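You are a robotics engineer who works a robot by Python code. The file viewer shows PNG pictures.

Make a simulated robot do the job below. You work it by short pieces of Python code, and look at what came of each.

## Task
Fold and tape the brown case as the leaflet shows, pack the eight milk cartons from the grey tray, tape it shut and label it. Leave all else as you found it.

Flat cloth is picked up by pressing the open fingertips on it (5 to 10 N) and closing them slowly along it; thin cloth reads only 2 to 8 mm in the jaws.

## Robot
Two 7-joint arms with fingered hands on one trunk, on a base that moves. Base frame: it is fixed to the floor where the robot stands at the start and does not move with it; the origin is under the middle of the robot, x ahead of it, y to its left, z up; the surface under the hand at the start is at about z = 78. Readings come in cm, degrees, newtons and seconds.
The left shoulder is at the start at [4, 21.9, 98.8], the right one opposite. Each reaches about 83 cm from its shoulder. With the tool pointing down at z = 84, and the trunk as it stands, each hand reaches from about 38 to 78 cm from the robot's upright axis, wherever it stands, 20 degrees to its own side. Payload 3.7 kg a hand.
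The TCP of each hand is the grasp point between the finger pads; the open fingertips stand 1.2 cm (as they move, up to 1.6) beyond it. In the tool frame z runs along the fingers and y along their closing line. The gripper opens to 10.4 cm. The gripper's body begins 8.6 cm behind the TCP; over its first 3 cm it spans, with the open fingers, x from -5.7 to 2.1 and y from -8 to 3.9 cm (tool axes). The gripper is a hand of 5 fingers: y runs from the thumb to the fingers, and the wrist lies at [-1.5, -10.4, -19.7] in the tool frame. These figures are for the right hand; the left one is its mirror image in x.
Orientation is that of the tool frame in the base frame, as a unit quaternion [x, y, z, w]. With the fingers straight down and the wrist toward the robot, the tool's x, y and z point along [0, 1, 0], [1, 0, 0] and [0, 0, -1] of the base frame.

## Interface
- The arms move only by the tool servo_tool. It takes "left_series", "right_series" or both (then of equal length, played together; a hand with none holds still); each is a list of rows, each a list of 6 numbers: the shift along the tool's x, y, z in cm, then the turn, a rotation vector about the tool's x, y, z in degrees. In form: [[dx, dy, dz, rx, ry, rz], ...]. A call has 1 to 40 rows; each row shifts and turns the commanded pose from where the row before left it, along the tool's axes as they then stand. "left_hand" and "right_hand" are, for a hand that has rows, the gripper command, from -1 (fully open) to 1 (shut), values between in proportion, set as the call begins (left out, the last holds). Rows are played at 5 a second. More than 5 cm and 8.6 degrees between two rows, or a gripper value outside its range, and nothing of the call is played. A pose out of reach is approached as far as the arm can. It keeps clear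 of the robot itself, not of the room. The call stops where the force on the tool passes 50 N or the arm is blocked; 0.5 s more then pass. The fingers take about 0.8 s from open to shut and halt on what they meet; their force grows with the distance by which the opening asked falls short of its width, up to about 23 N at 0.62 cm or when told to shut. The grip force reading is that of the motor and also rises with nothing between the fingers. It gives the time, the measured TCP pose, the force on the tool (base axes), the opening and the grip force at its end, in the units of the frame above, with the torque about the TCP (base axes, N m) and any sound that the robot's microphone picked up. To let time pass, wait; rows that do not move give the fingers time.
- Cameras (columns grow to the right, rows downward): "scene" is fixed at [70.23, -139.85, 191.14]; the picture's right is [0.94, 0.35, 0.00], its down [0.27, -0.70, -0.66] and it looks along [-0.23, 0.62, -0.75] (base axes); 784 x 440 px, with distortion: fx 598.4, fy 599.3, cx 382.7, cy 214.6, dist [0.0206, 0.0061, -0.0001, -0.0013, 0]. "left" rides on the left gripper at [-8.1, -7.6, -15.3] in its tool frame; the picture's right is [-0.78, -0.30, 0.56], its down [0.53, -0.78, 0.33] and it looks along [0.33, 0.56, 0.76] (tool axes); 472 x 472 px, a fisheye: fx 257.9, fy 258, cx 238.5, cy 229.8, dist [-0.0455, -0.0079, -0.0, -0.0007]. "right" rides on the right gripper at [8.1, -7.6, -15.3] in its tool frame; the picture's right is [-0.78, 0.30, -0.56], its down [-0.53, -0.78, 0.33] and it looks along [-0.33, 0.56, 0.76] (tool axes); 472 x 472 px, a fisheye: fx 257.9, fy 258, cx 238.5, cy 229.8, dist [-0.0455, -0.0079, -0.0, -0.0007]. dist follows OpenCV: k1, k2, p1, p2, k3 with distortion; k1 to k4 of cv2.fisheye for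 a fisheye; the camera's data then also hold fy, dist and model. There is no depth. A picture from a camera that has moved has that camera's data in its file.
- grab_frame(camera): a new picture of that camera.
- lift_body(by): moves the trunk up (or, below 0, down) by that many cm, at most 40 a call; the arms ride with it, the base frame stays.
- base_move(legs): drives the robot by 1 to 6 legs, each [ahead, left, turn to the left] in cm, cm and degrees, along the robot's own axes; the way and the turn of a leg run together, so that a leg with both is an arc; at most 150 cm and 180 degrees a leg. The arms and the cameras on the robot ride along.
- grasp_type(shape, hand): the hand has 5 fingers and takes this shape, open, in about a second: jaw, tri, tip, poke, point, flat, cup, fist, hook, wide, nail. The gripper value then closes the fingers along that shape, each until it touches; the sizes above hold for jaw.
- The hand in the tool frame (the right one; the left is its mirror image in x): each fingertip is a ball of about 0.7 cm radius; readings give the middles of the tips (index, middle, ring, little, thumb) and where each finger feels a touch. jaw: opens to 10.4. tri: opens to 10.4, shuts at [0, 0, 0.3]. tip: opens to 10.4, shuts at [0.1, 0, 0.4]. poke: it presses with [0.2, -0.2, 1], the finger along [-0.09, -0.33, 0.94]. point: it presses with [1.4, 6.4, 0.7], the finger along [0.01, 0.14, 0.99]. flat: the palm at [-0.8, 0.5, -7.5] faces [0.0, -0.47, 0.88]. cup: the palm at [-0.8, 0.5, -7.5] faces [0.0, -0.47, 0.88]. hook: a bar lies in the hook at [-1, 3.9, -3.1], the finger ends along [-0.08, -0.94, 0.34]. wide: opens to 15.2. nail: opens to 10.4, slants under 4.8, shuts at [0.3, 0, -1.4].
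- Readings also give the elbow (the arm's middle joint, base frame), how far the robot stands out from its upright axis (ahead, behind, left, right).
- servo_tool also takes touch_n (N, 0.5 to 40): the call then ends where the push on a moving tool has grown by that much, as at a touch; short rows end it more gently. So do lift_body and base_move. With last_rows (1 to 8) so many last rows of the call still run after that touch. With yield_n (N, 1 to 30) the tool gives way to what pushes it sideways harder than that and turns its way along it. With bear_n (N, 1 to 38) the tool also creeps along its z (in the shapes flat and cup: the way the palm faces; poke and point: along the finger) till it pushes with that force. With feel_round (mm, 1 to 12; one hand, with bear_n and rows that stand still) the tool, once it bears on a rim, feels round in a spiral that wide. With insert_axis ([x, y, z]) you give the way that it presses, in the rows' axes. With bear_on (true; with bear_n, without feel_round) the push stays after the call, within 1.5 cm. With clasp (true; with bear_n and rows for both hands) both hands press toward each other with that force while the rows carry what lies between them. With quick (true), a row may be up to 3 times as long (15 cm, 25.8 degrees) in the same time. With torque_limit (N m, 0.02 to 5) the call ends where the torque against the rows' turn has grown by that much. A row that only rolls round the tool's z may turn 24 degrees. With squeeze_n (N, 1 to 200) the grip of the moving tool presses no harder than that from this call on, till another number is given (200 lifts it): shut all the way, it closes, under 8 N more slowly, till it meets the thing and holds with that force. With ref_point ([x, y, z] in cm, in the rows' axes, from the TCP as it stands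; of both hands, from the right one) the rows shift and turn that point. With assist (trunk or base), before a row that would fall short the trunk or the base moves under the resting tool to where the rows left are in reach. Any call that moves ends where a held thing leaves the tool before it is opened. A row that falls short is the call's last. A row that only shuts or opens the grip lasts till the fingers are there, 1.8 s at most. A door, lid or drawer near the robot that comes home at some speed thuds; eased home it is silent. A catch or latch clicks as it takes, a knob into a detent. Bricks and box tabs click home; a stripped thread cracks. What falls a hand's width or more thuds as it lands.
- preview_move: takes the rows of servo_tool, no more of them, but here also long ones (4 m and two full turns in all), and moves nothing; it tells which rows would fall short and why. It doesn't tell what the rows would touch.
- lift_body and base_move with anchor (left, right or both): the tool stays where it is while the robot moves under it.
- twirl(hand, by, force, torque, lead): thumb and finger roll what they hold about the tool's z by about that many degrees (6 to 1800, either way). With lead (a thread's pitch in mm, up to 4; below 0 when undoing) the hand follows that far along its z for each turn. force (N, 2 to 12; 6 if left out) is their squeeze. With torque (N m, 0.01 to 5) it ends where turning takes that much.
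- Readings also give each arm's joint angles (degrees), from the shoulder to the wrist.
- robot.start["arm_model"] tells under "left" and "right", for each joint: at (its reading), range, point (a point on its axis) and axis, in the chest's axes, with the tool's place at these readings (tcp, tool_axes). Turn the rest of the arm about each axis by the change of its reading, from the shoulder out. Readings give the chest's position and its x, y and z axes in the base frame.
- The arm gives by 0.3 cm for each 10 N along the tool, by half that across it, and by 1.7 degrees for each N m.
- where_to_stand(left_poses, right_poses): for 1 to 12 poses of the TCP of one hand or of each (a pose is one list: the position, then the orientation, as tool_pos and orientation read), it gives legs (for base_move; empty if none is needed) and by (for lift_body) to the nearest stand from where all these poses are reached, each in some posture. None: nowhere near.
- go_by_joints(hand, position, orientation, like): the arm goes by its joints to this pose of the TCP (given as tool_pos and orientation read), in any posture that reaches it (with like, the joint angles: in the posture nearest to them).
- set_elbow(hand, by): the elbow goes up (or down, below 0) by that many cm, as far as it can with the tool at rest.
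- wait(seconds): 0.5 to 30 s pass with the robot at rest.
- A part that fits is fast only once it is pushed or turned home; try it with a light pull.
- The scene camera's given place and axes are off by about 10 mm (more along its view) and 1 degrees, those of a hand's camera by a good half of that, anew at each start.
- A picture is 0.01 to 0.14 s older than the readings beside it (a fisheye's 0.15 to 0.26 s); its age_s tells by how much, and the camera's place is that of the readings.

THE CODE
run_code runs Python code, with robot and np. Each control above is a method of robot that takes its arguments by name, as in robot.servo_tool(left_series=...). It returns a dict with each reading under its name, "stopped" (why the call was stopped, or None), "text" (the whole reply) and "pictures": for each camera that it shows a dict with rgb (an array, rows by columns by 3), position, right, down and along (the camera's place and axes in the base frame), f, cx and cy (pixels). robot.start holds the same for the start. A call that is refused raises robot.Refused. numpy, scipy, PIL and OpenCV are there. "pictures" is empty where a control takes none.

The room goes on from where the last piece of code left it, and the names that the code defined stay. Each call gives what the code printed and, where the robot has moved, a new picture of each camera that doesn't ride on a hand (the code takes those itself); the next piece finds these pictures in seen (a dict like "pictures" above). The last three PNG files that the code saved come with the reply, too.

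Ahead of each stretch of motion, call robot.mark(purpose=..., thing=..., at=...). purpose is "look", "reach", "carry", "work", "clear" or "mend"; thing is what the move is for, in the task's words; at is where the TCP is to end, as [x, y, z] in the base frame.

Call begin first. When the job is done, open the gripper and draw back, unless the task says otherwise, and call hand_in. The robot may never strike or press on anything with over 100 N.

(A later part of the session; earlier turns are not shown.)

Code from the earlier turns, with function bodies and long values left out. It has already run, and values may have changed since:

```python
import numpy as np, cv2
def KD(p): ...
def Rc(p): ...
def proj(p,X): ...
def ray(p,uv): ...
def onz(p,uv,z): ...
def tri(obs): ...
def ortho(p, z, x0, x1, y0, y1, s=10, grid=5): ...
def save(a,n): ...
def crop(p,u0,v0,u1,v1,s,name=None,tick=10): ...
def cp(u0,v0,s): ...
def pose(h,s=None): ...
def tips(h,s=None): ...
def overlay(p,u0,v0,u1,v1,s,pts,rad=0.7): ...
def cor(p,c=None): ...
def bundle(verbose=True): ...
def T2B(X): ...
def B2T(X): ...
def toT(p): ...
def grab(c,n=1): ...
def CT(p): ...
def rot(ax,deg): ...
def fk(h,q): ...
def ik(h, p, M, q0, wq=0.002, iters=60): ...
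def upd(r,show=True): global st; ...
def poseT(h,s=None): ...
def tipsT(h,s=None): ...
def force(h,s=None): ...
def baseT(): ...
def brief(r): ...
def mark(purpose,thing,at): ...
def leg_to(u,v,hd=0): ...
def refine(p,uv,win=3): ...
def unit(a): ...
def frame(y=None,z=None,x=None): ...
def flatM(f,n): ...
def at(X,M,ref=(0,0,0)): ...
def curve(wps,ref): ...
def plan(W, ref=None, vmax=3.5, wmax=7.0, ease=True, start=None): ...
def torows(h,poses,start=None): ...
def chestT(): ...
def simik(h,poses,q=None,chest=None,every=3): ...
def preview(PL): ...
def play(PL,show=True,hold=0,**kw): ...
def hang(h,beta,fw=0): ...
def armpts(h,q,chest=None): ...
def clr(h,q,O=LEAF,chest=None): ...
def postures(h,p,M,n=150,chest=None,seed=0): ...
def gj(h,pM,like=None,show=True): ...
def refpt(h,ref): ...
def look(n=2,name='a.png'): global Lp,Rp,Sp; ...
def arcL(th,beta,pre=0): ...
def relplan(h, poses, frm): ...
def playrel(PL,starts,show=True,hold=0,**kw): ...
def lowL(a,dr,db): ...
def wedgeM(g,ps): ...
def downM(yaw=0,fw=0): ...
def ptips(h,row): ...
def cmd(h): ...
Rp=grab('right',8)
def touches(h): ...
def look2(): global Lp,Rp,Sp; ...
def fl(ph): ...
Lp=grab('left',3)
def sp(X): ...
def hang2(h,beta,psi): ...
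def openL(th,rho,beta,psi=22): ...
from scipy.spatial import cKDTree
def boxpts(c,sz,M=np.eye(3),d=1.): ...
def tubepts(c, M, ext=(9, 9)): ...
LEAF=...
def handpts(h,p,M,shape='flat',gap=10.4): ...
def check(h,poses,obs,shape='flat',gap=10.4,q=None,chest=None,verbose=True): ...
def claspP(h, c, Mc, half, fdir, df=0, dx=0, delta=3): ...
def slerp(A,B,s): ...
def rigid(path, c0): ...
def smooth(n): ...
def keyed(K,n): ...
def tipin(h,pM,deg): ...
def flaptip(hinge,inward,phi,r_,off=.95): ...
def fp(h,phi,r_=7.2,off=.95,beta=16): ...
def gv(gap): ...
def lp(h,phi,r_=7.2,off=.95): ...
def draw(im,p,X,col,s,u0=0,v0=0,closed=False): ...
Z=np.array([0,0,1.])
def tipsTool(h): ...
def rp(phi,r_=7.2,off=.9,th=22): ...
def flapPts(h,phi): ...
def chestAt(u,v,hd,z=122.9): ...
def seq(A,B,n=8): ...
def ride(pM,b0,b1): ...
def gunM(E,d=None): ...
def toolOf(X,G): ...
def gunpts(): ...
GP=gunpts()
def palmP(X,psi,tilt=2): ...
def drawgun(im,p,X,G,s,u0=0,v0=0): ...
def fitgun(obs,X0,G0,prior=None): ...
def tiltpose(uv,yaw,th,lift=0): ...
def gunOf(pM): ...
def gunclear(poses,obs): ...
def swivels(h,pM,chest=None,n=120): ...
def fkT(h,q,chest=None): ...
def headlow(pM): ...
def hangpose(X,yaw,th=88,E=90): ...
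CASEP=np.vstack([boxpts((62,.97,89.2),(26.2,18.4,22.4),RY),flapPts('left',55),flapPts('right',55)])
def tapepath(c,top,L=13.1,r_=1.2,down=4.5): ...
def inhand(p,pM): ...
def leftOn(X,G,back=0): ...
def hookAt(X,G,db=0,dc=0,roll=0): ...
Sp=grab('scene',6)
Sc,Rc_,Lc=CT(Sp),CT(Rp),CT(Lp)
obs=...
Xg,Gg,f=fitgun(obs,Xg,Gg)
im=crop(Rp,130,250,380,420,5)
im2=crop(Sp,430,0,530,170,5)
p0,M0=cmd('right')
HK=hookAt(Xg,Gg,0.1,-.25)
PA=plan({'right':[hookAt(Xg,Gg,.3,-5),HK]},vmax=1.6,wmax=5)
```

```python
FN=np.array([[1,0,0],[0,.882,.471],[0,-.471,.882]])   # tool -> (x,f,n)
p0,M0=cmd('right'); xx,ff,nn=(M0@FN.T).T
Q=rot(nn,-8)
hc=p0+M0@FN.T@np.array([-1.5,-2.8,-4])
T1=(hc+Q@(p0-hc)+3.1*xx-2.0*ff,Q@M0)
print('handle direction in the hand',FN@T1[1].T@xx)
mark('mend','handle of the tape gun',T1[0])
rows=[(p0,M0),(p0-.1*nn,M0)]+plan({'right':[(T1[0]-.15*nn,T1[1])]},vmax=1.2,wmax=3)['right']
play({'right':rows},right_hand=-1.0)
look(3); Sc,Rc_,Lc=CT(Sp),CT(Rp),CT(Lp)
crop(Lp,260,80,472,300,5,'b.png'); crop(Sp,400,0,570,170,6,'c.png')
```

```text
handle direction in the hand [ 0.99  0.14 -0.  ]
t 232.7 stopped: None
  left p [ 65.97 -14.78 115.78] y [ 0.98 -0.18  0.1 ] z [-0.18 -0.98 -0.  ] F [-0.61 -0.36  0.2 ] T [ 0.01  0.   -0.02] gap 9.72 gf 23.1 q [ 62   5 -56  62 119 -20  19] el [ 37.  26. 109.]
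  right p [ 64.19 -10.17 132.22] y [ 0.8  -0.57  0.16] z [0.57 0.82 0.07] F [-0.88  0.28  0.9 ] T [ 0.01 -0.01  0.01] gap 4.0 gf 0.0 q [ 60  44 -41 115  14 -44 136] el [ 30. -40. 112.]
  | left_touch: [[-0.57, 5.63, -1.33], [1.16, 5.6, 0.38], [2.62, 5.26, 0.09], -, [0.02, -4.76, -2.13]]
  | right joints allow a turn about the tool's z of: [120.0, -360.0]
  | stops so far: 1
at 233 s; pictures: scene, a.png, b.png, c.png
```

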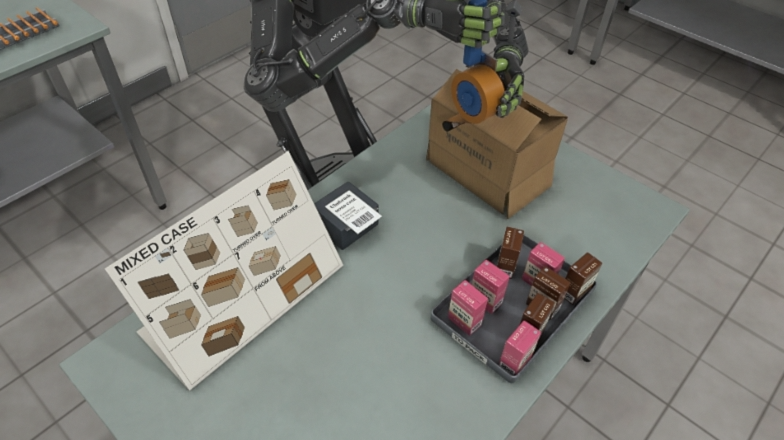

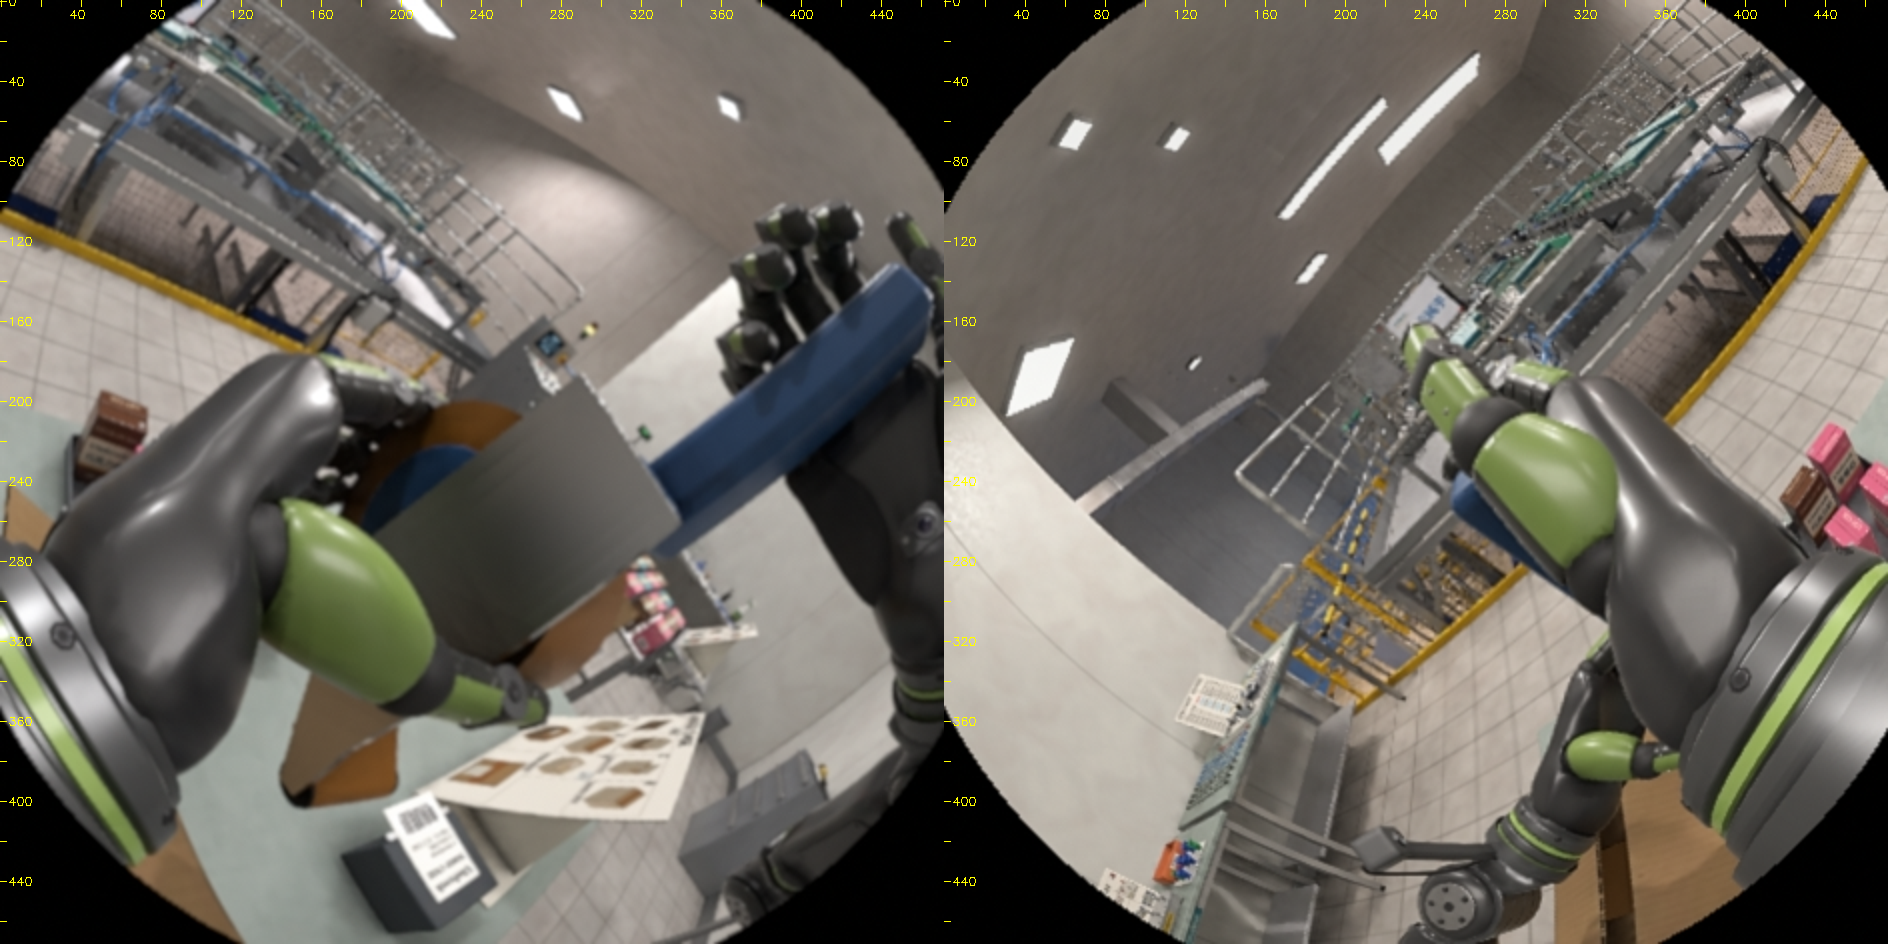

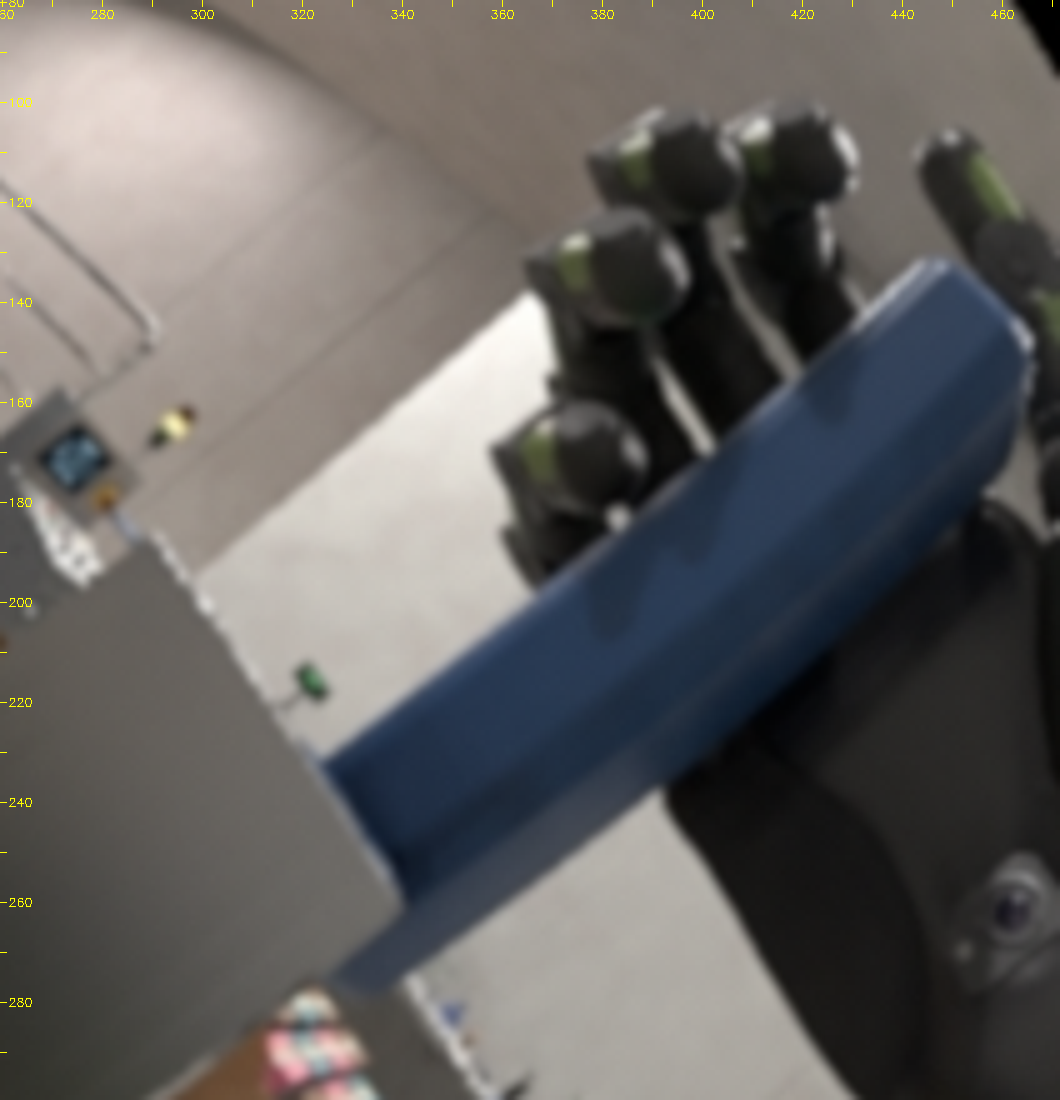

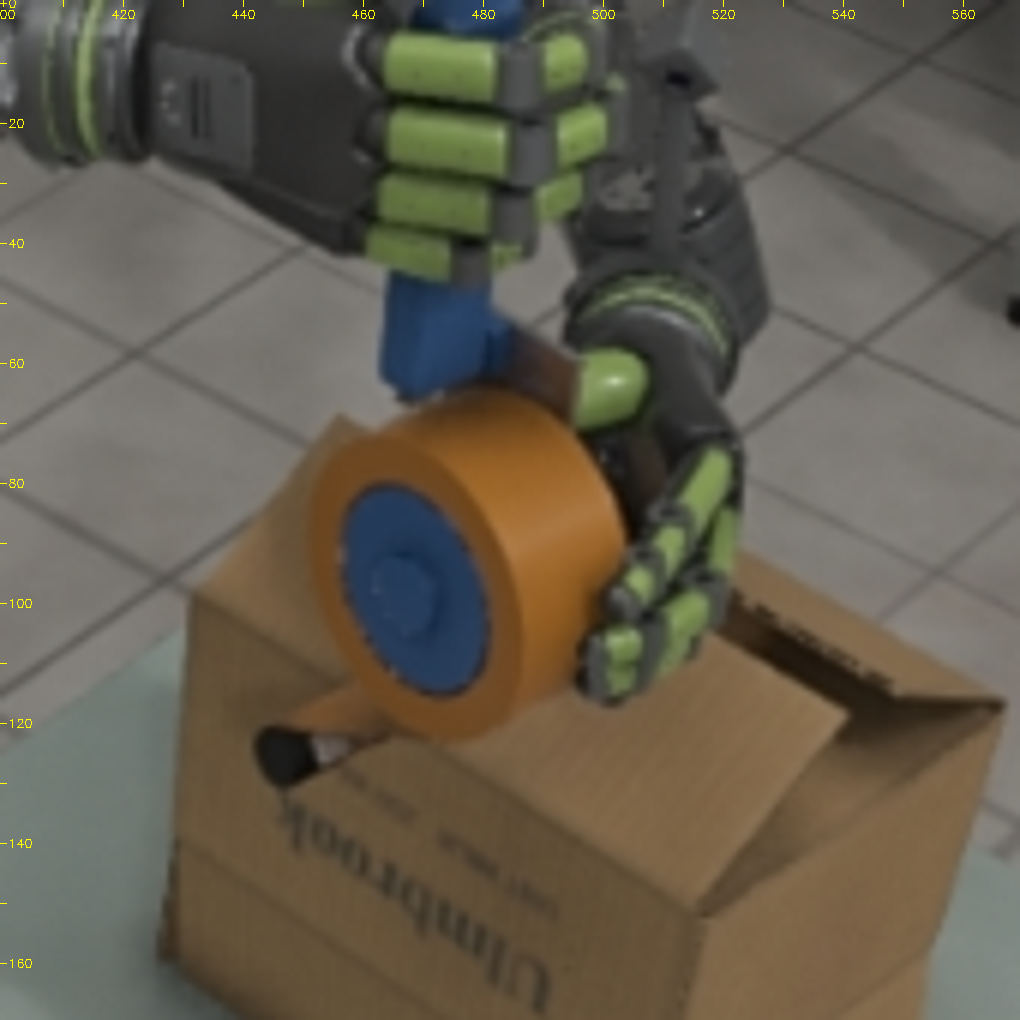

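```python
p0,M0=cmd('right'); print(Gg.T@(p0-Xg)); print(((tipsT('right')-Xg)@Gg).round(1))
xx,ff,nn=(M0@FN.T).T
rows=[(p0+nn*d-ff*min(d,.45),M0) for d in(.3,.6,.9,1.2,1.45,1.7,1.9)]
mark('reach','handle of the tape gun',rows[-1][0])
play({'right':rows},touch_n=1.5)
p0,M0=poseT('right'); print(Gg.T@(p0-Xg)); print(((tipsT('right')-Xg)@Gg).round(1))
look(3); crop(Lp,260,80,472,300,5,'b.png')
```

```text
[27.38  4.    4.94]
[[28.6  5.9  2. ]
 [26.9  6.8  2.1]
 [24.9  6.3  2.1]
 [22.9  5.   1.2]
 [32.6  5.4 -1. ]]
t 234.1 stopped: stopped in row 4 (right hand): the force on the tool changed by as much as was asked; the commanded pose now lies on the row's line, as far along as the tool got
  left p [ 65.88 -14.62 115.7 ] y [ 0.98 -0.18  0.1 ] z [-0.18 -0.98 -0.  ] F [-1.37  0.94 -0.3 ] T [-0.07 -0.1  -0.02] gap 9.71 gf 23.5 q [ 62   5 -55  62 119 -20  18] el [ 37.  26. 109.]
  right p [ 63.9   -9.55 132.07] y [ 0.8  -0.57  0.16] z [0.57 0.82 0.07] F [ 0.69 -1.12  0.4 ] T [-0.03 -0.05  0.03] gap 4.0 gf 0.1 q [ 60  44 -40 116  13 -45 136] el [ 30. -40. 112.]
  | left_touch: [[-0.62, 5.57, -1.38], [1.15, 5.57, 0.4], [2.42, 5.31, 0.09], -, [0.0, -4.85, -2.05]]
  | right_touch: [-, -, -, [-5.06, 2.83, -6.09], -]
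  | right joints allow a turn about the tool's z of: [110.0, -360.0]
  | stops so far: 1
  | stopped in row 4 (right hand): the force on the tool changed by as much as was asked; the commanded pose now lies on the row's line, as far along as the tool got
[27.37  3.51  5.54]
[[28.5  5.5  2.5]
 [26.8  6.4  2.7]
 [24.8  5.9  2.7]
 [22.8  4.6  1.9]
 [32.5  5.  -0.4]]
at 234 s; pictures: scene, a.png, b.png
```

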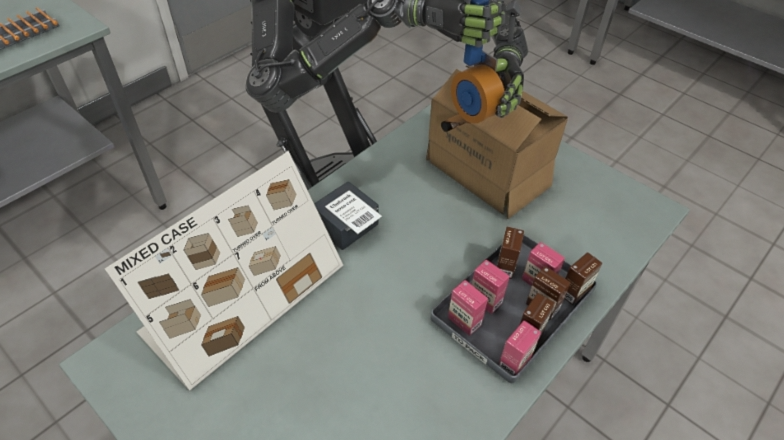

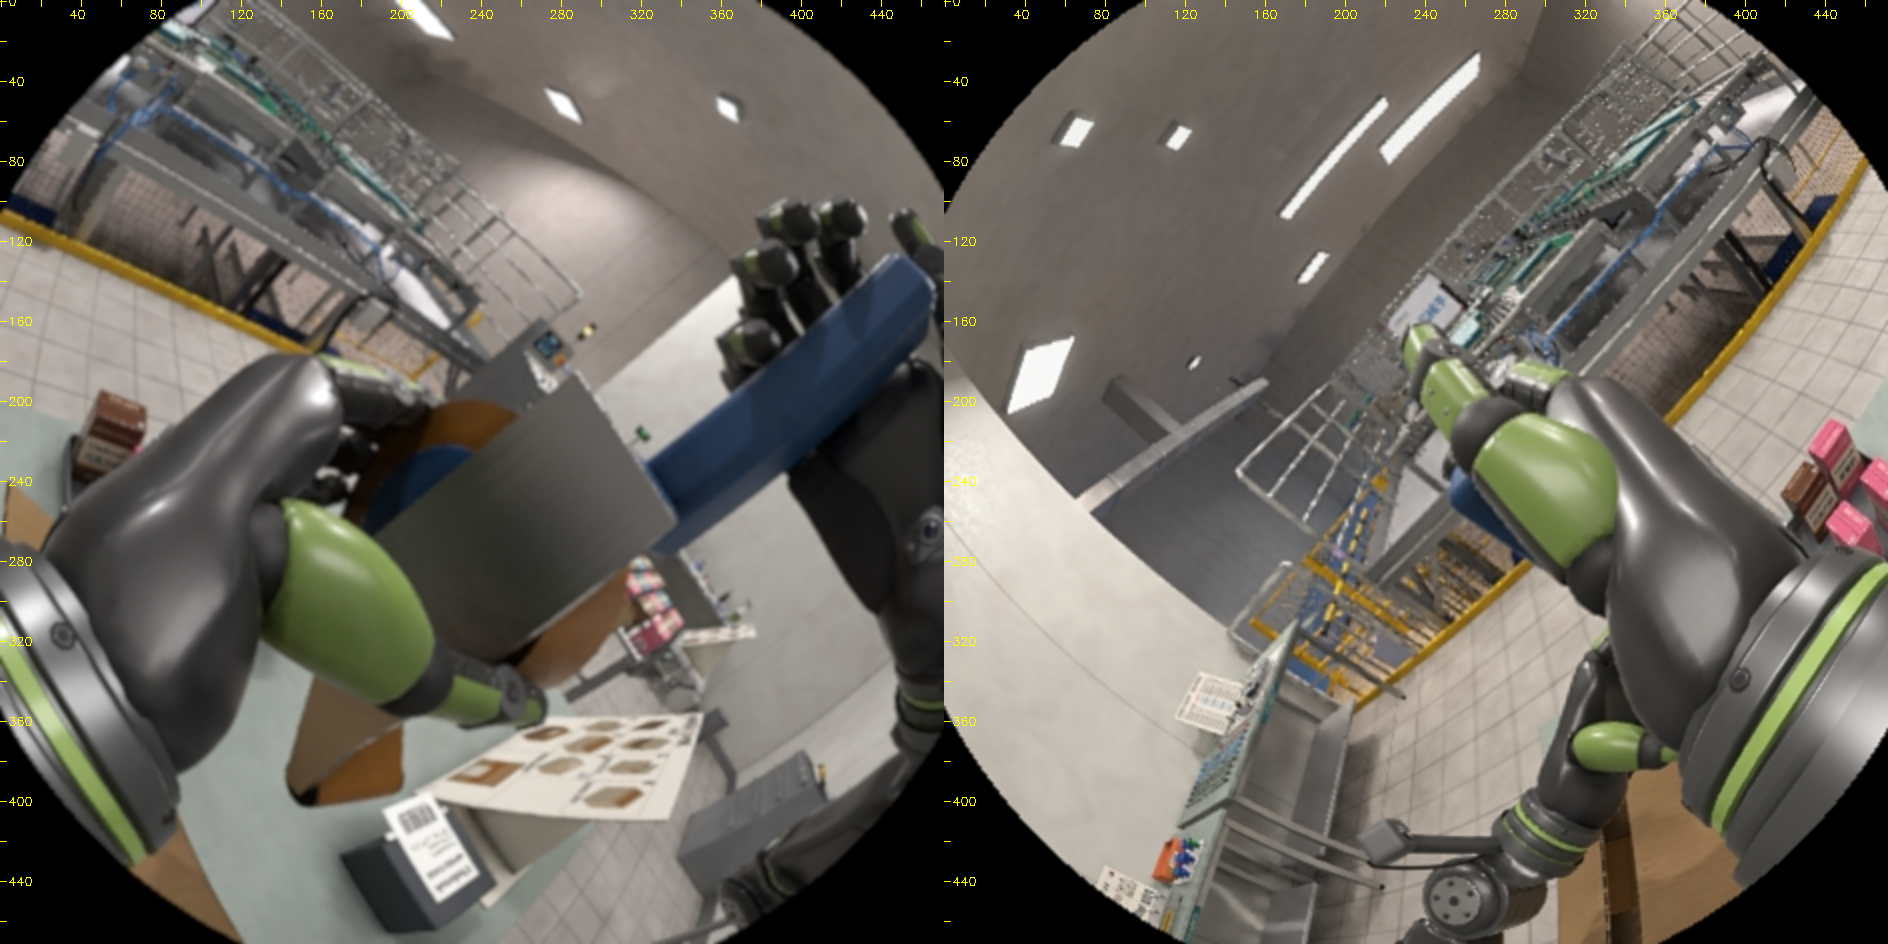

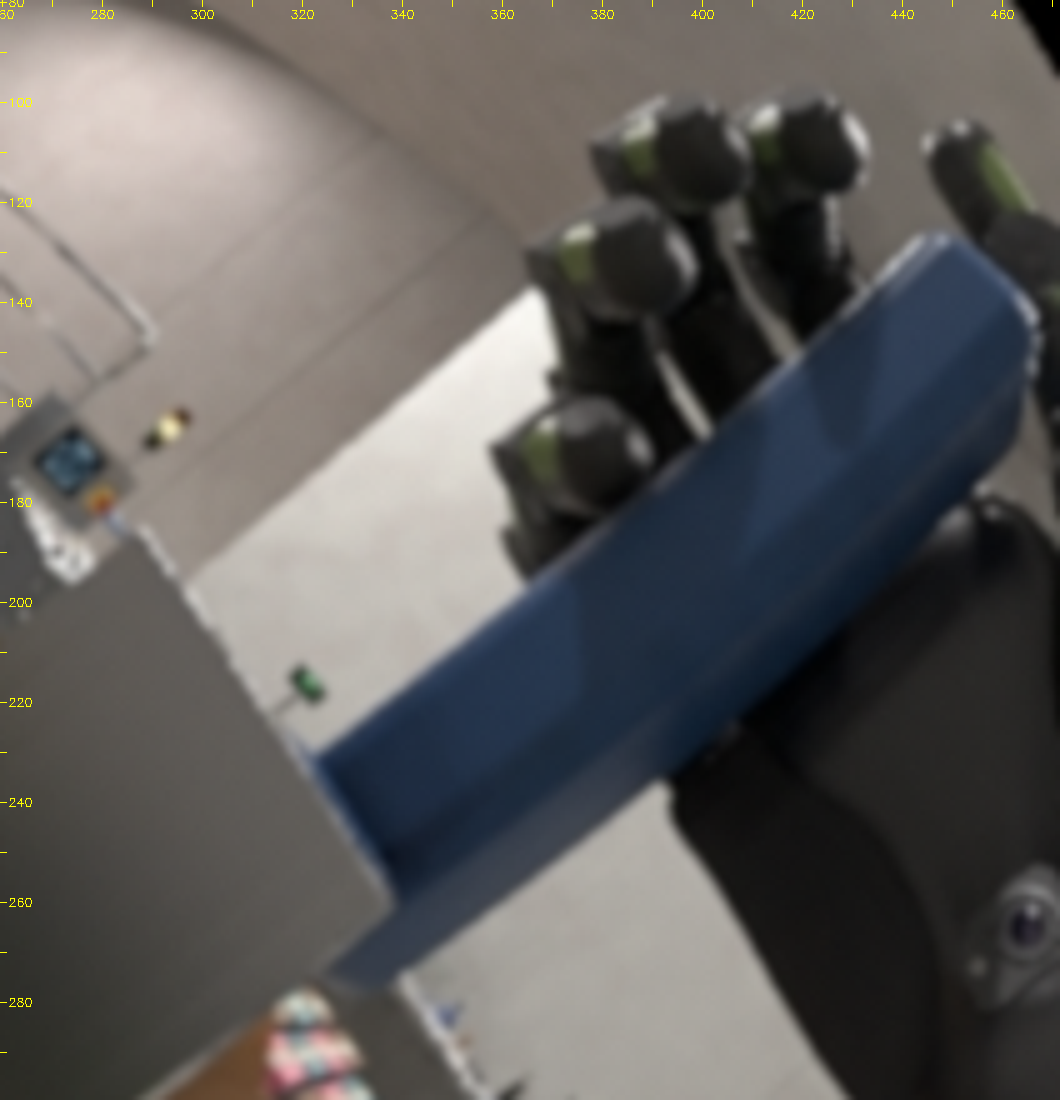

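```python
upd(robot.servo_tool(right_series=[[0.]*6]*5,right_hand=1.0))
print((tipsTool('right')@FN.T).round(2)); print([None if x is None else (FN@poseT('right')[1].T@(x-poseT('right')[0])).round(2) for x in touches('right')])
look(3); crop(Lp,260,80,472,300,5,'b.png')
```

```text
t 235.6 stopped: None
  left p [ 65.81 -14.59 115.7 ] y [ 0.98 -0.18  0.12] z [-0.18 -0.98 -0.  ] F [-3.9   2.06  0.9 ] T [-0.14 -0.51  0.1 ] gap 9.76 gf 23.0 q [ 62   5 -55  62 119 -20  17] el [ 37.  26. 108.]
  right p [ 64.    -9.53 132.06] y [ 0.8  -0.57  0.16] z [0.57 0.82 0.07] F [ 3.99 -1.26  0.2 ] T [-0.19 -0.12  0.09] gap 2.44 gf 23.3 q [ 60  44 -41 116  13 -45 136] el [ 30. -40. 112.]
  | left_mean force: [-1.36, 1.98, 0.03]
  | left_touch: [[-0.57, 5.54, -1.28], [1.13, 5.51, 0.41], [2.43, 5.2, 0.11], -, [0.1, -4.74, -2.12]]
  | right_mean force: [1.39, -1.71, 0.01]
  | right_touch: [[1.1, 2.81, -6.54], [-1.09, 1.11, -3.48], [-2.8, 1.09, -3.51], [-4.91, 2.46, -6.71], [2.05, 0.74, -6.99]]
  | right joints allow a turn about the tool's z of: [110.0, -360.0]
  | stops so far: 1
[[ 0.83  0.07 -3.3 ]
 [-1.16 -0.65 -3.2 ]
 [-2.81 -0.66 -3.19]
 [-4.65 -0.39 -3.85]
 [ 4.5   2.45 -6.15]]
[array([ 1.1 , -0.6 , -7.09]), array([-1.09, -0.66, -3.59]), array([-2.8 , -0.69, -3.61]), array([-4.91, -0.99, -7.08]), array([ 2.05, -2.64, -6.51])]
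at 236 s; pictures: scene, a.png, b.png
```

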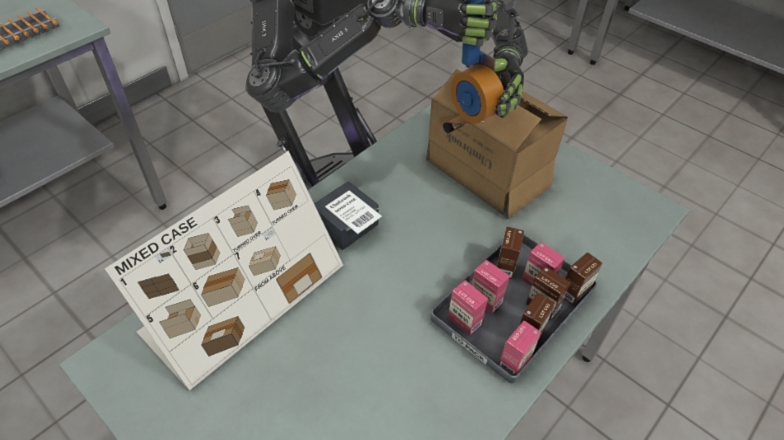

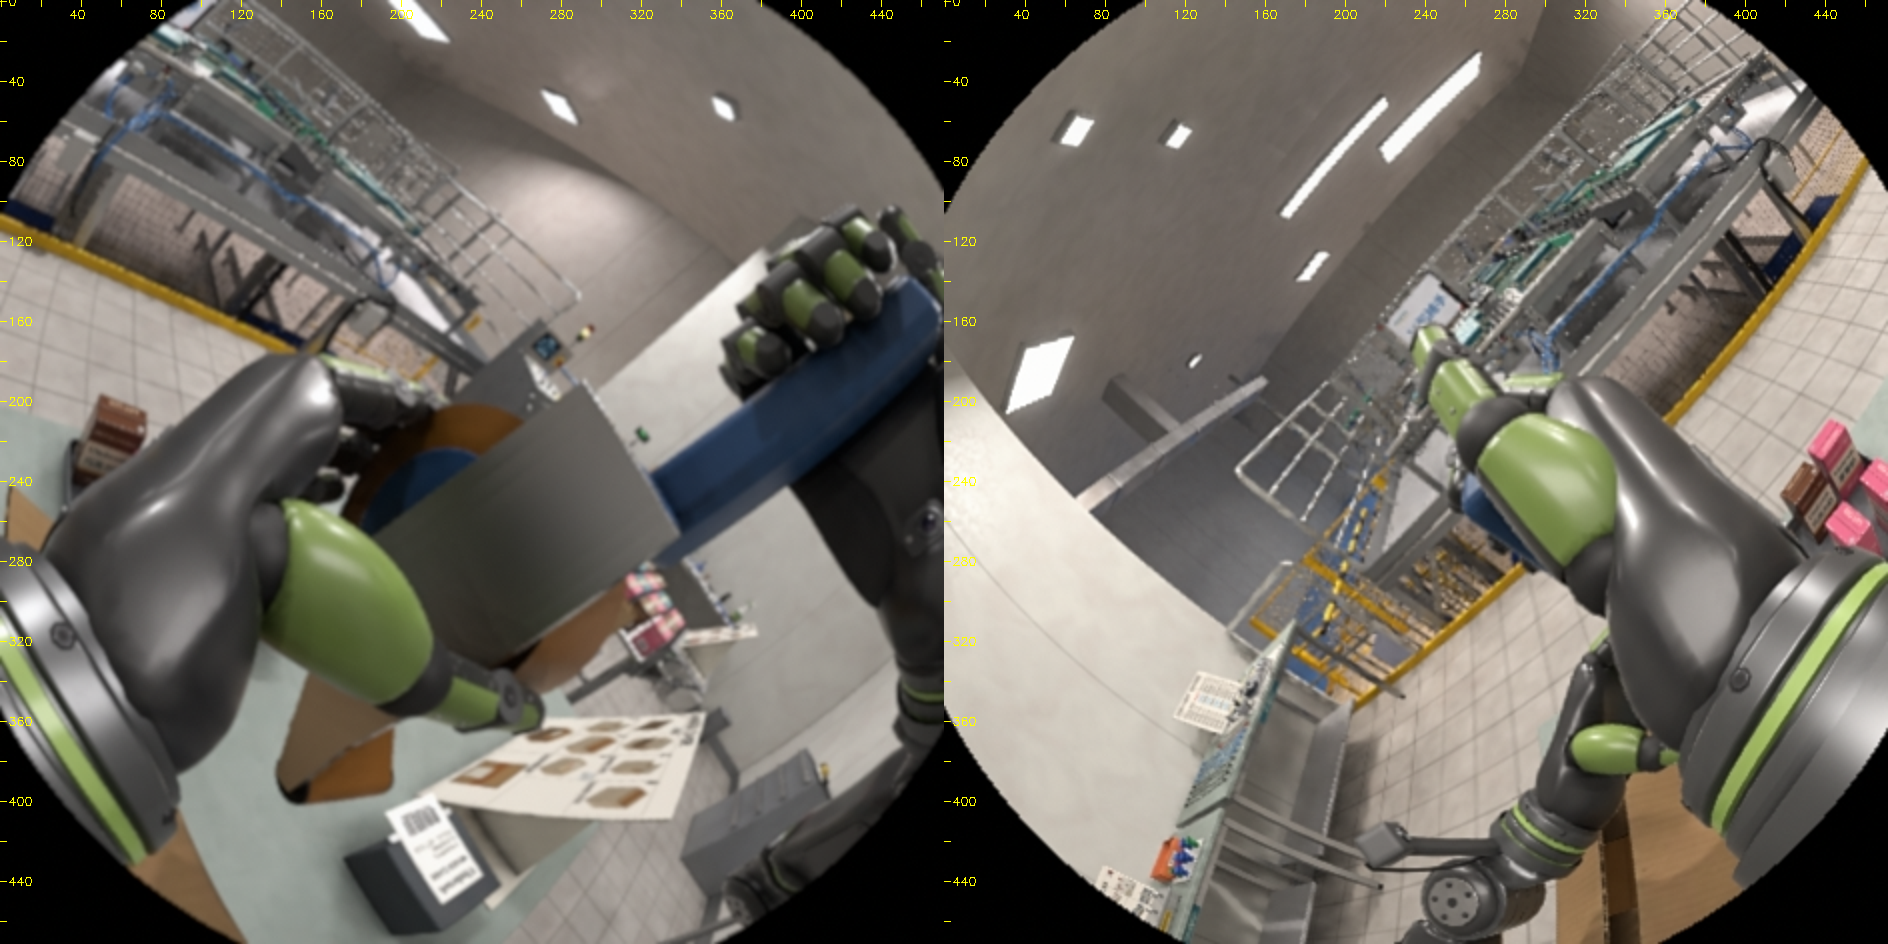

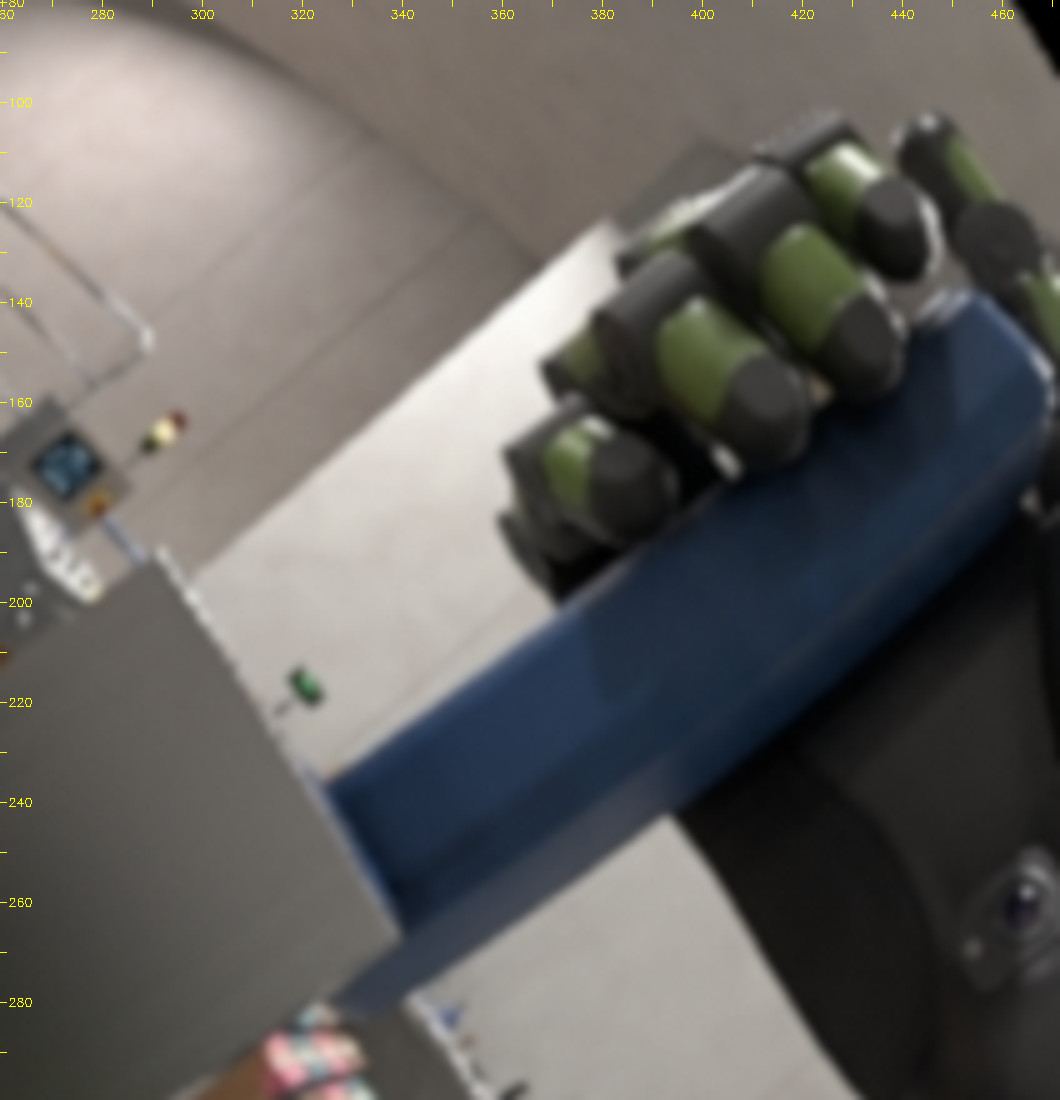

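```python
p0,M0=cmd('right'); xx,ff,nn=(M0@FN.T).T
RW0=(np.array([54,-21,124.]),slerp(M0,flatM([.45,.89,0],-Z),.35))
W=[(p0+.7*ff-1.0*nn,M0),(p0+1.2*ff-7*nn-.5*Z,slerp(M0,RW0[1],.15)),RW0]
rows=[(p0,M0),(p0+.2*ff,M0),(p0+.4*ff-.1*nn,M0)]; rows+=plan({'right':W},start={'right':rows[-1]},vmax=3,wmax=7)['right']
GN=Xg+GP@Gg.T
check('right',rows[6:],{'gun':GN,'leaf':LEAF,'case':CASEP},'flat'); print(len(rows))
TRh=tipsTool('right'); print([round(float(cKDTree(GN).query(p+np.array([[.81,3.37,-1.63],[-1.06,3.93,-.87],[-2.9,3.59,-1.29],[-4.71,2.37,-2.89]])@M.T)[0].min()),1) for p,M in rows])
mark('clear','tape gun',RW0[0])
play({'right':rows},right_hand=-1.0)
look(3)
```

```text
right n 6 ik err 0.0 margin 28 q [ 77  87 -77 116  24  11 118] el [ 13. -50. 122.] {}
12
[1.0, 1.2, 1.3, 1.7, 2.1, 3.7, 4.8, 5.5, 6.2, 6.6, 7.2, 7.5]
t 239.5 stopped: None
  left p [ 65.97 -14.68 115.62] y [ 0.98 -0.18  0.1 ] z [-0.18 -0.98 -0.  ] F [-0.74 -0.31 -0.1 ] T [ 0.01 -0.01  0.02] gap 9.76 gf 23.2 q [ 62   5 -55  62 119 -20  18] el [ 38.  26. 109.]
  right p [ 53.86 -21.04 123.94] y [ 0.83 -0.14  0.53] z [ 0.34  0.9  -0.29] F [-0.55  0.53 -0.5 ] T [0.02 0.02 0.  ] gap 3.98 gf 0.0 q [ 83  86 -82 117  25  10 118] el [ 13. -50. 123.]
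  | left_touch: [[-0.52, 5.58, -1.34], [1.19, 5.6, 0.38], [2.51, 5.29, 0.1], -, [0.03, -4.82, -2.04]]
  | right joints allow a turn about the tool's z of: [0.0, -340.0]
  | stops so far: 1
at 239 s; pictures: scene, a.png
```

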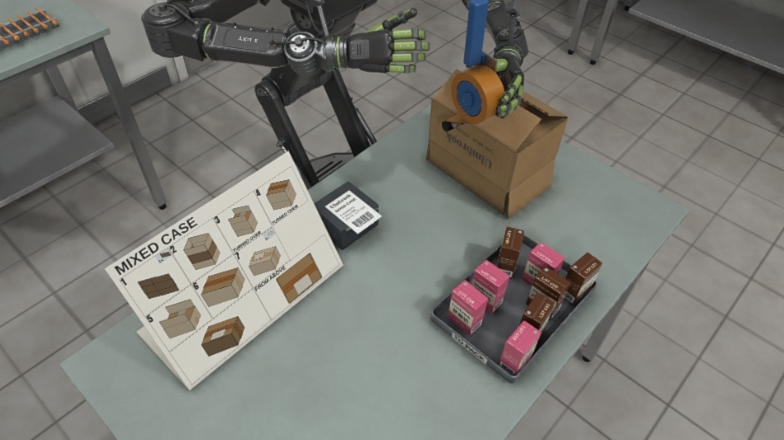

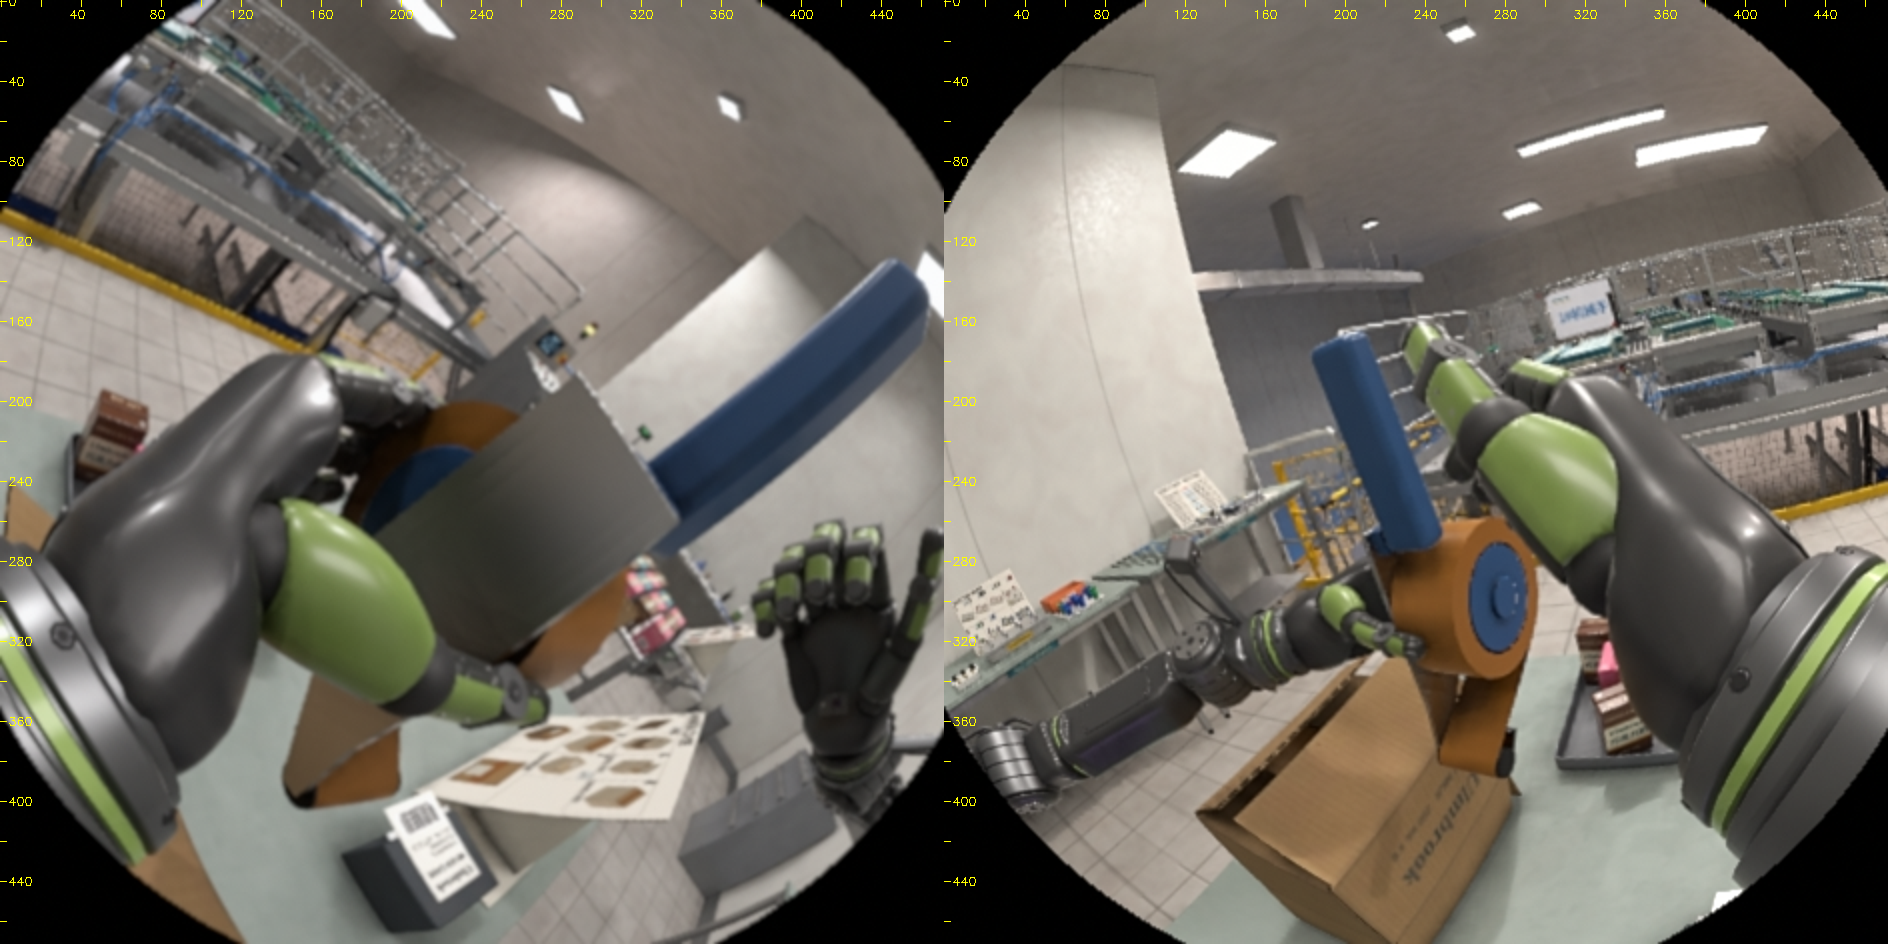

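```python
Sp=grab('scene',8); Rp=grab('right',6); Lp=grab('left',6); Sc,Rc_,Lc=CT(Sp),CT(Rp),CT(Lp)
a=crop(Rp,170,155,310,400,4); b=crop(Rp,235,325,305,395,14); save(np.hstack([a,b]),'a.png')
a=crop(Sp,430,0,530,140,7); b=crop(Lp,130,340,210,410,14); save(np.hstack([a,b]),'b.png')
```

```text
at 239 s; pictures: a.png, b.png
```

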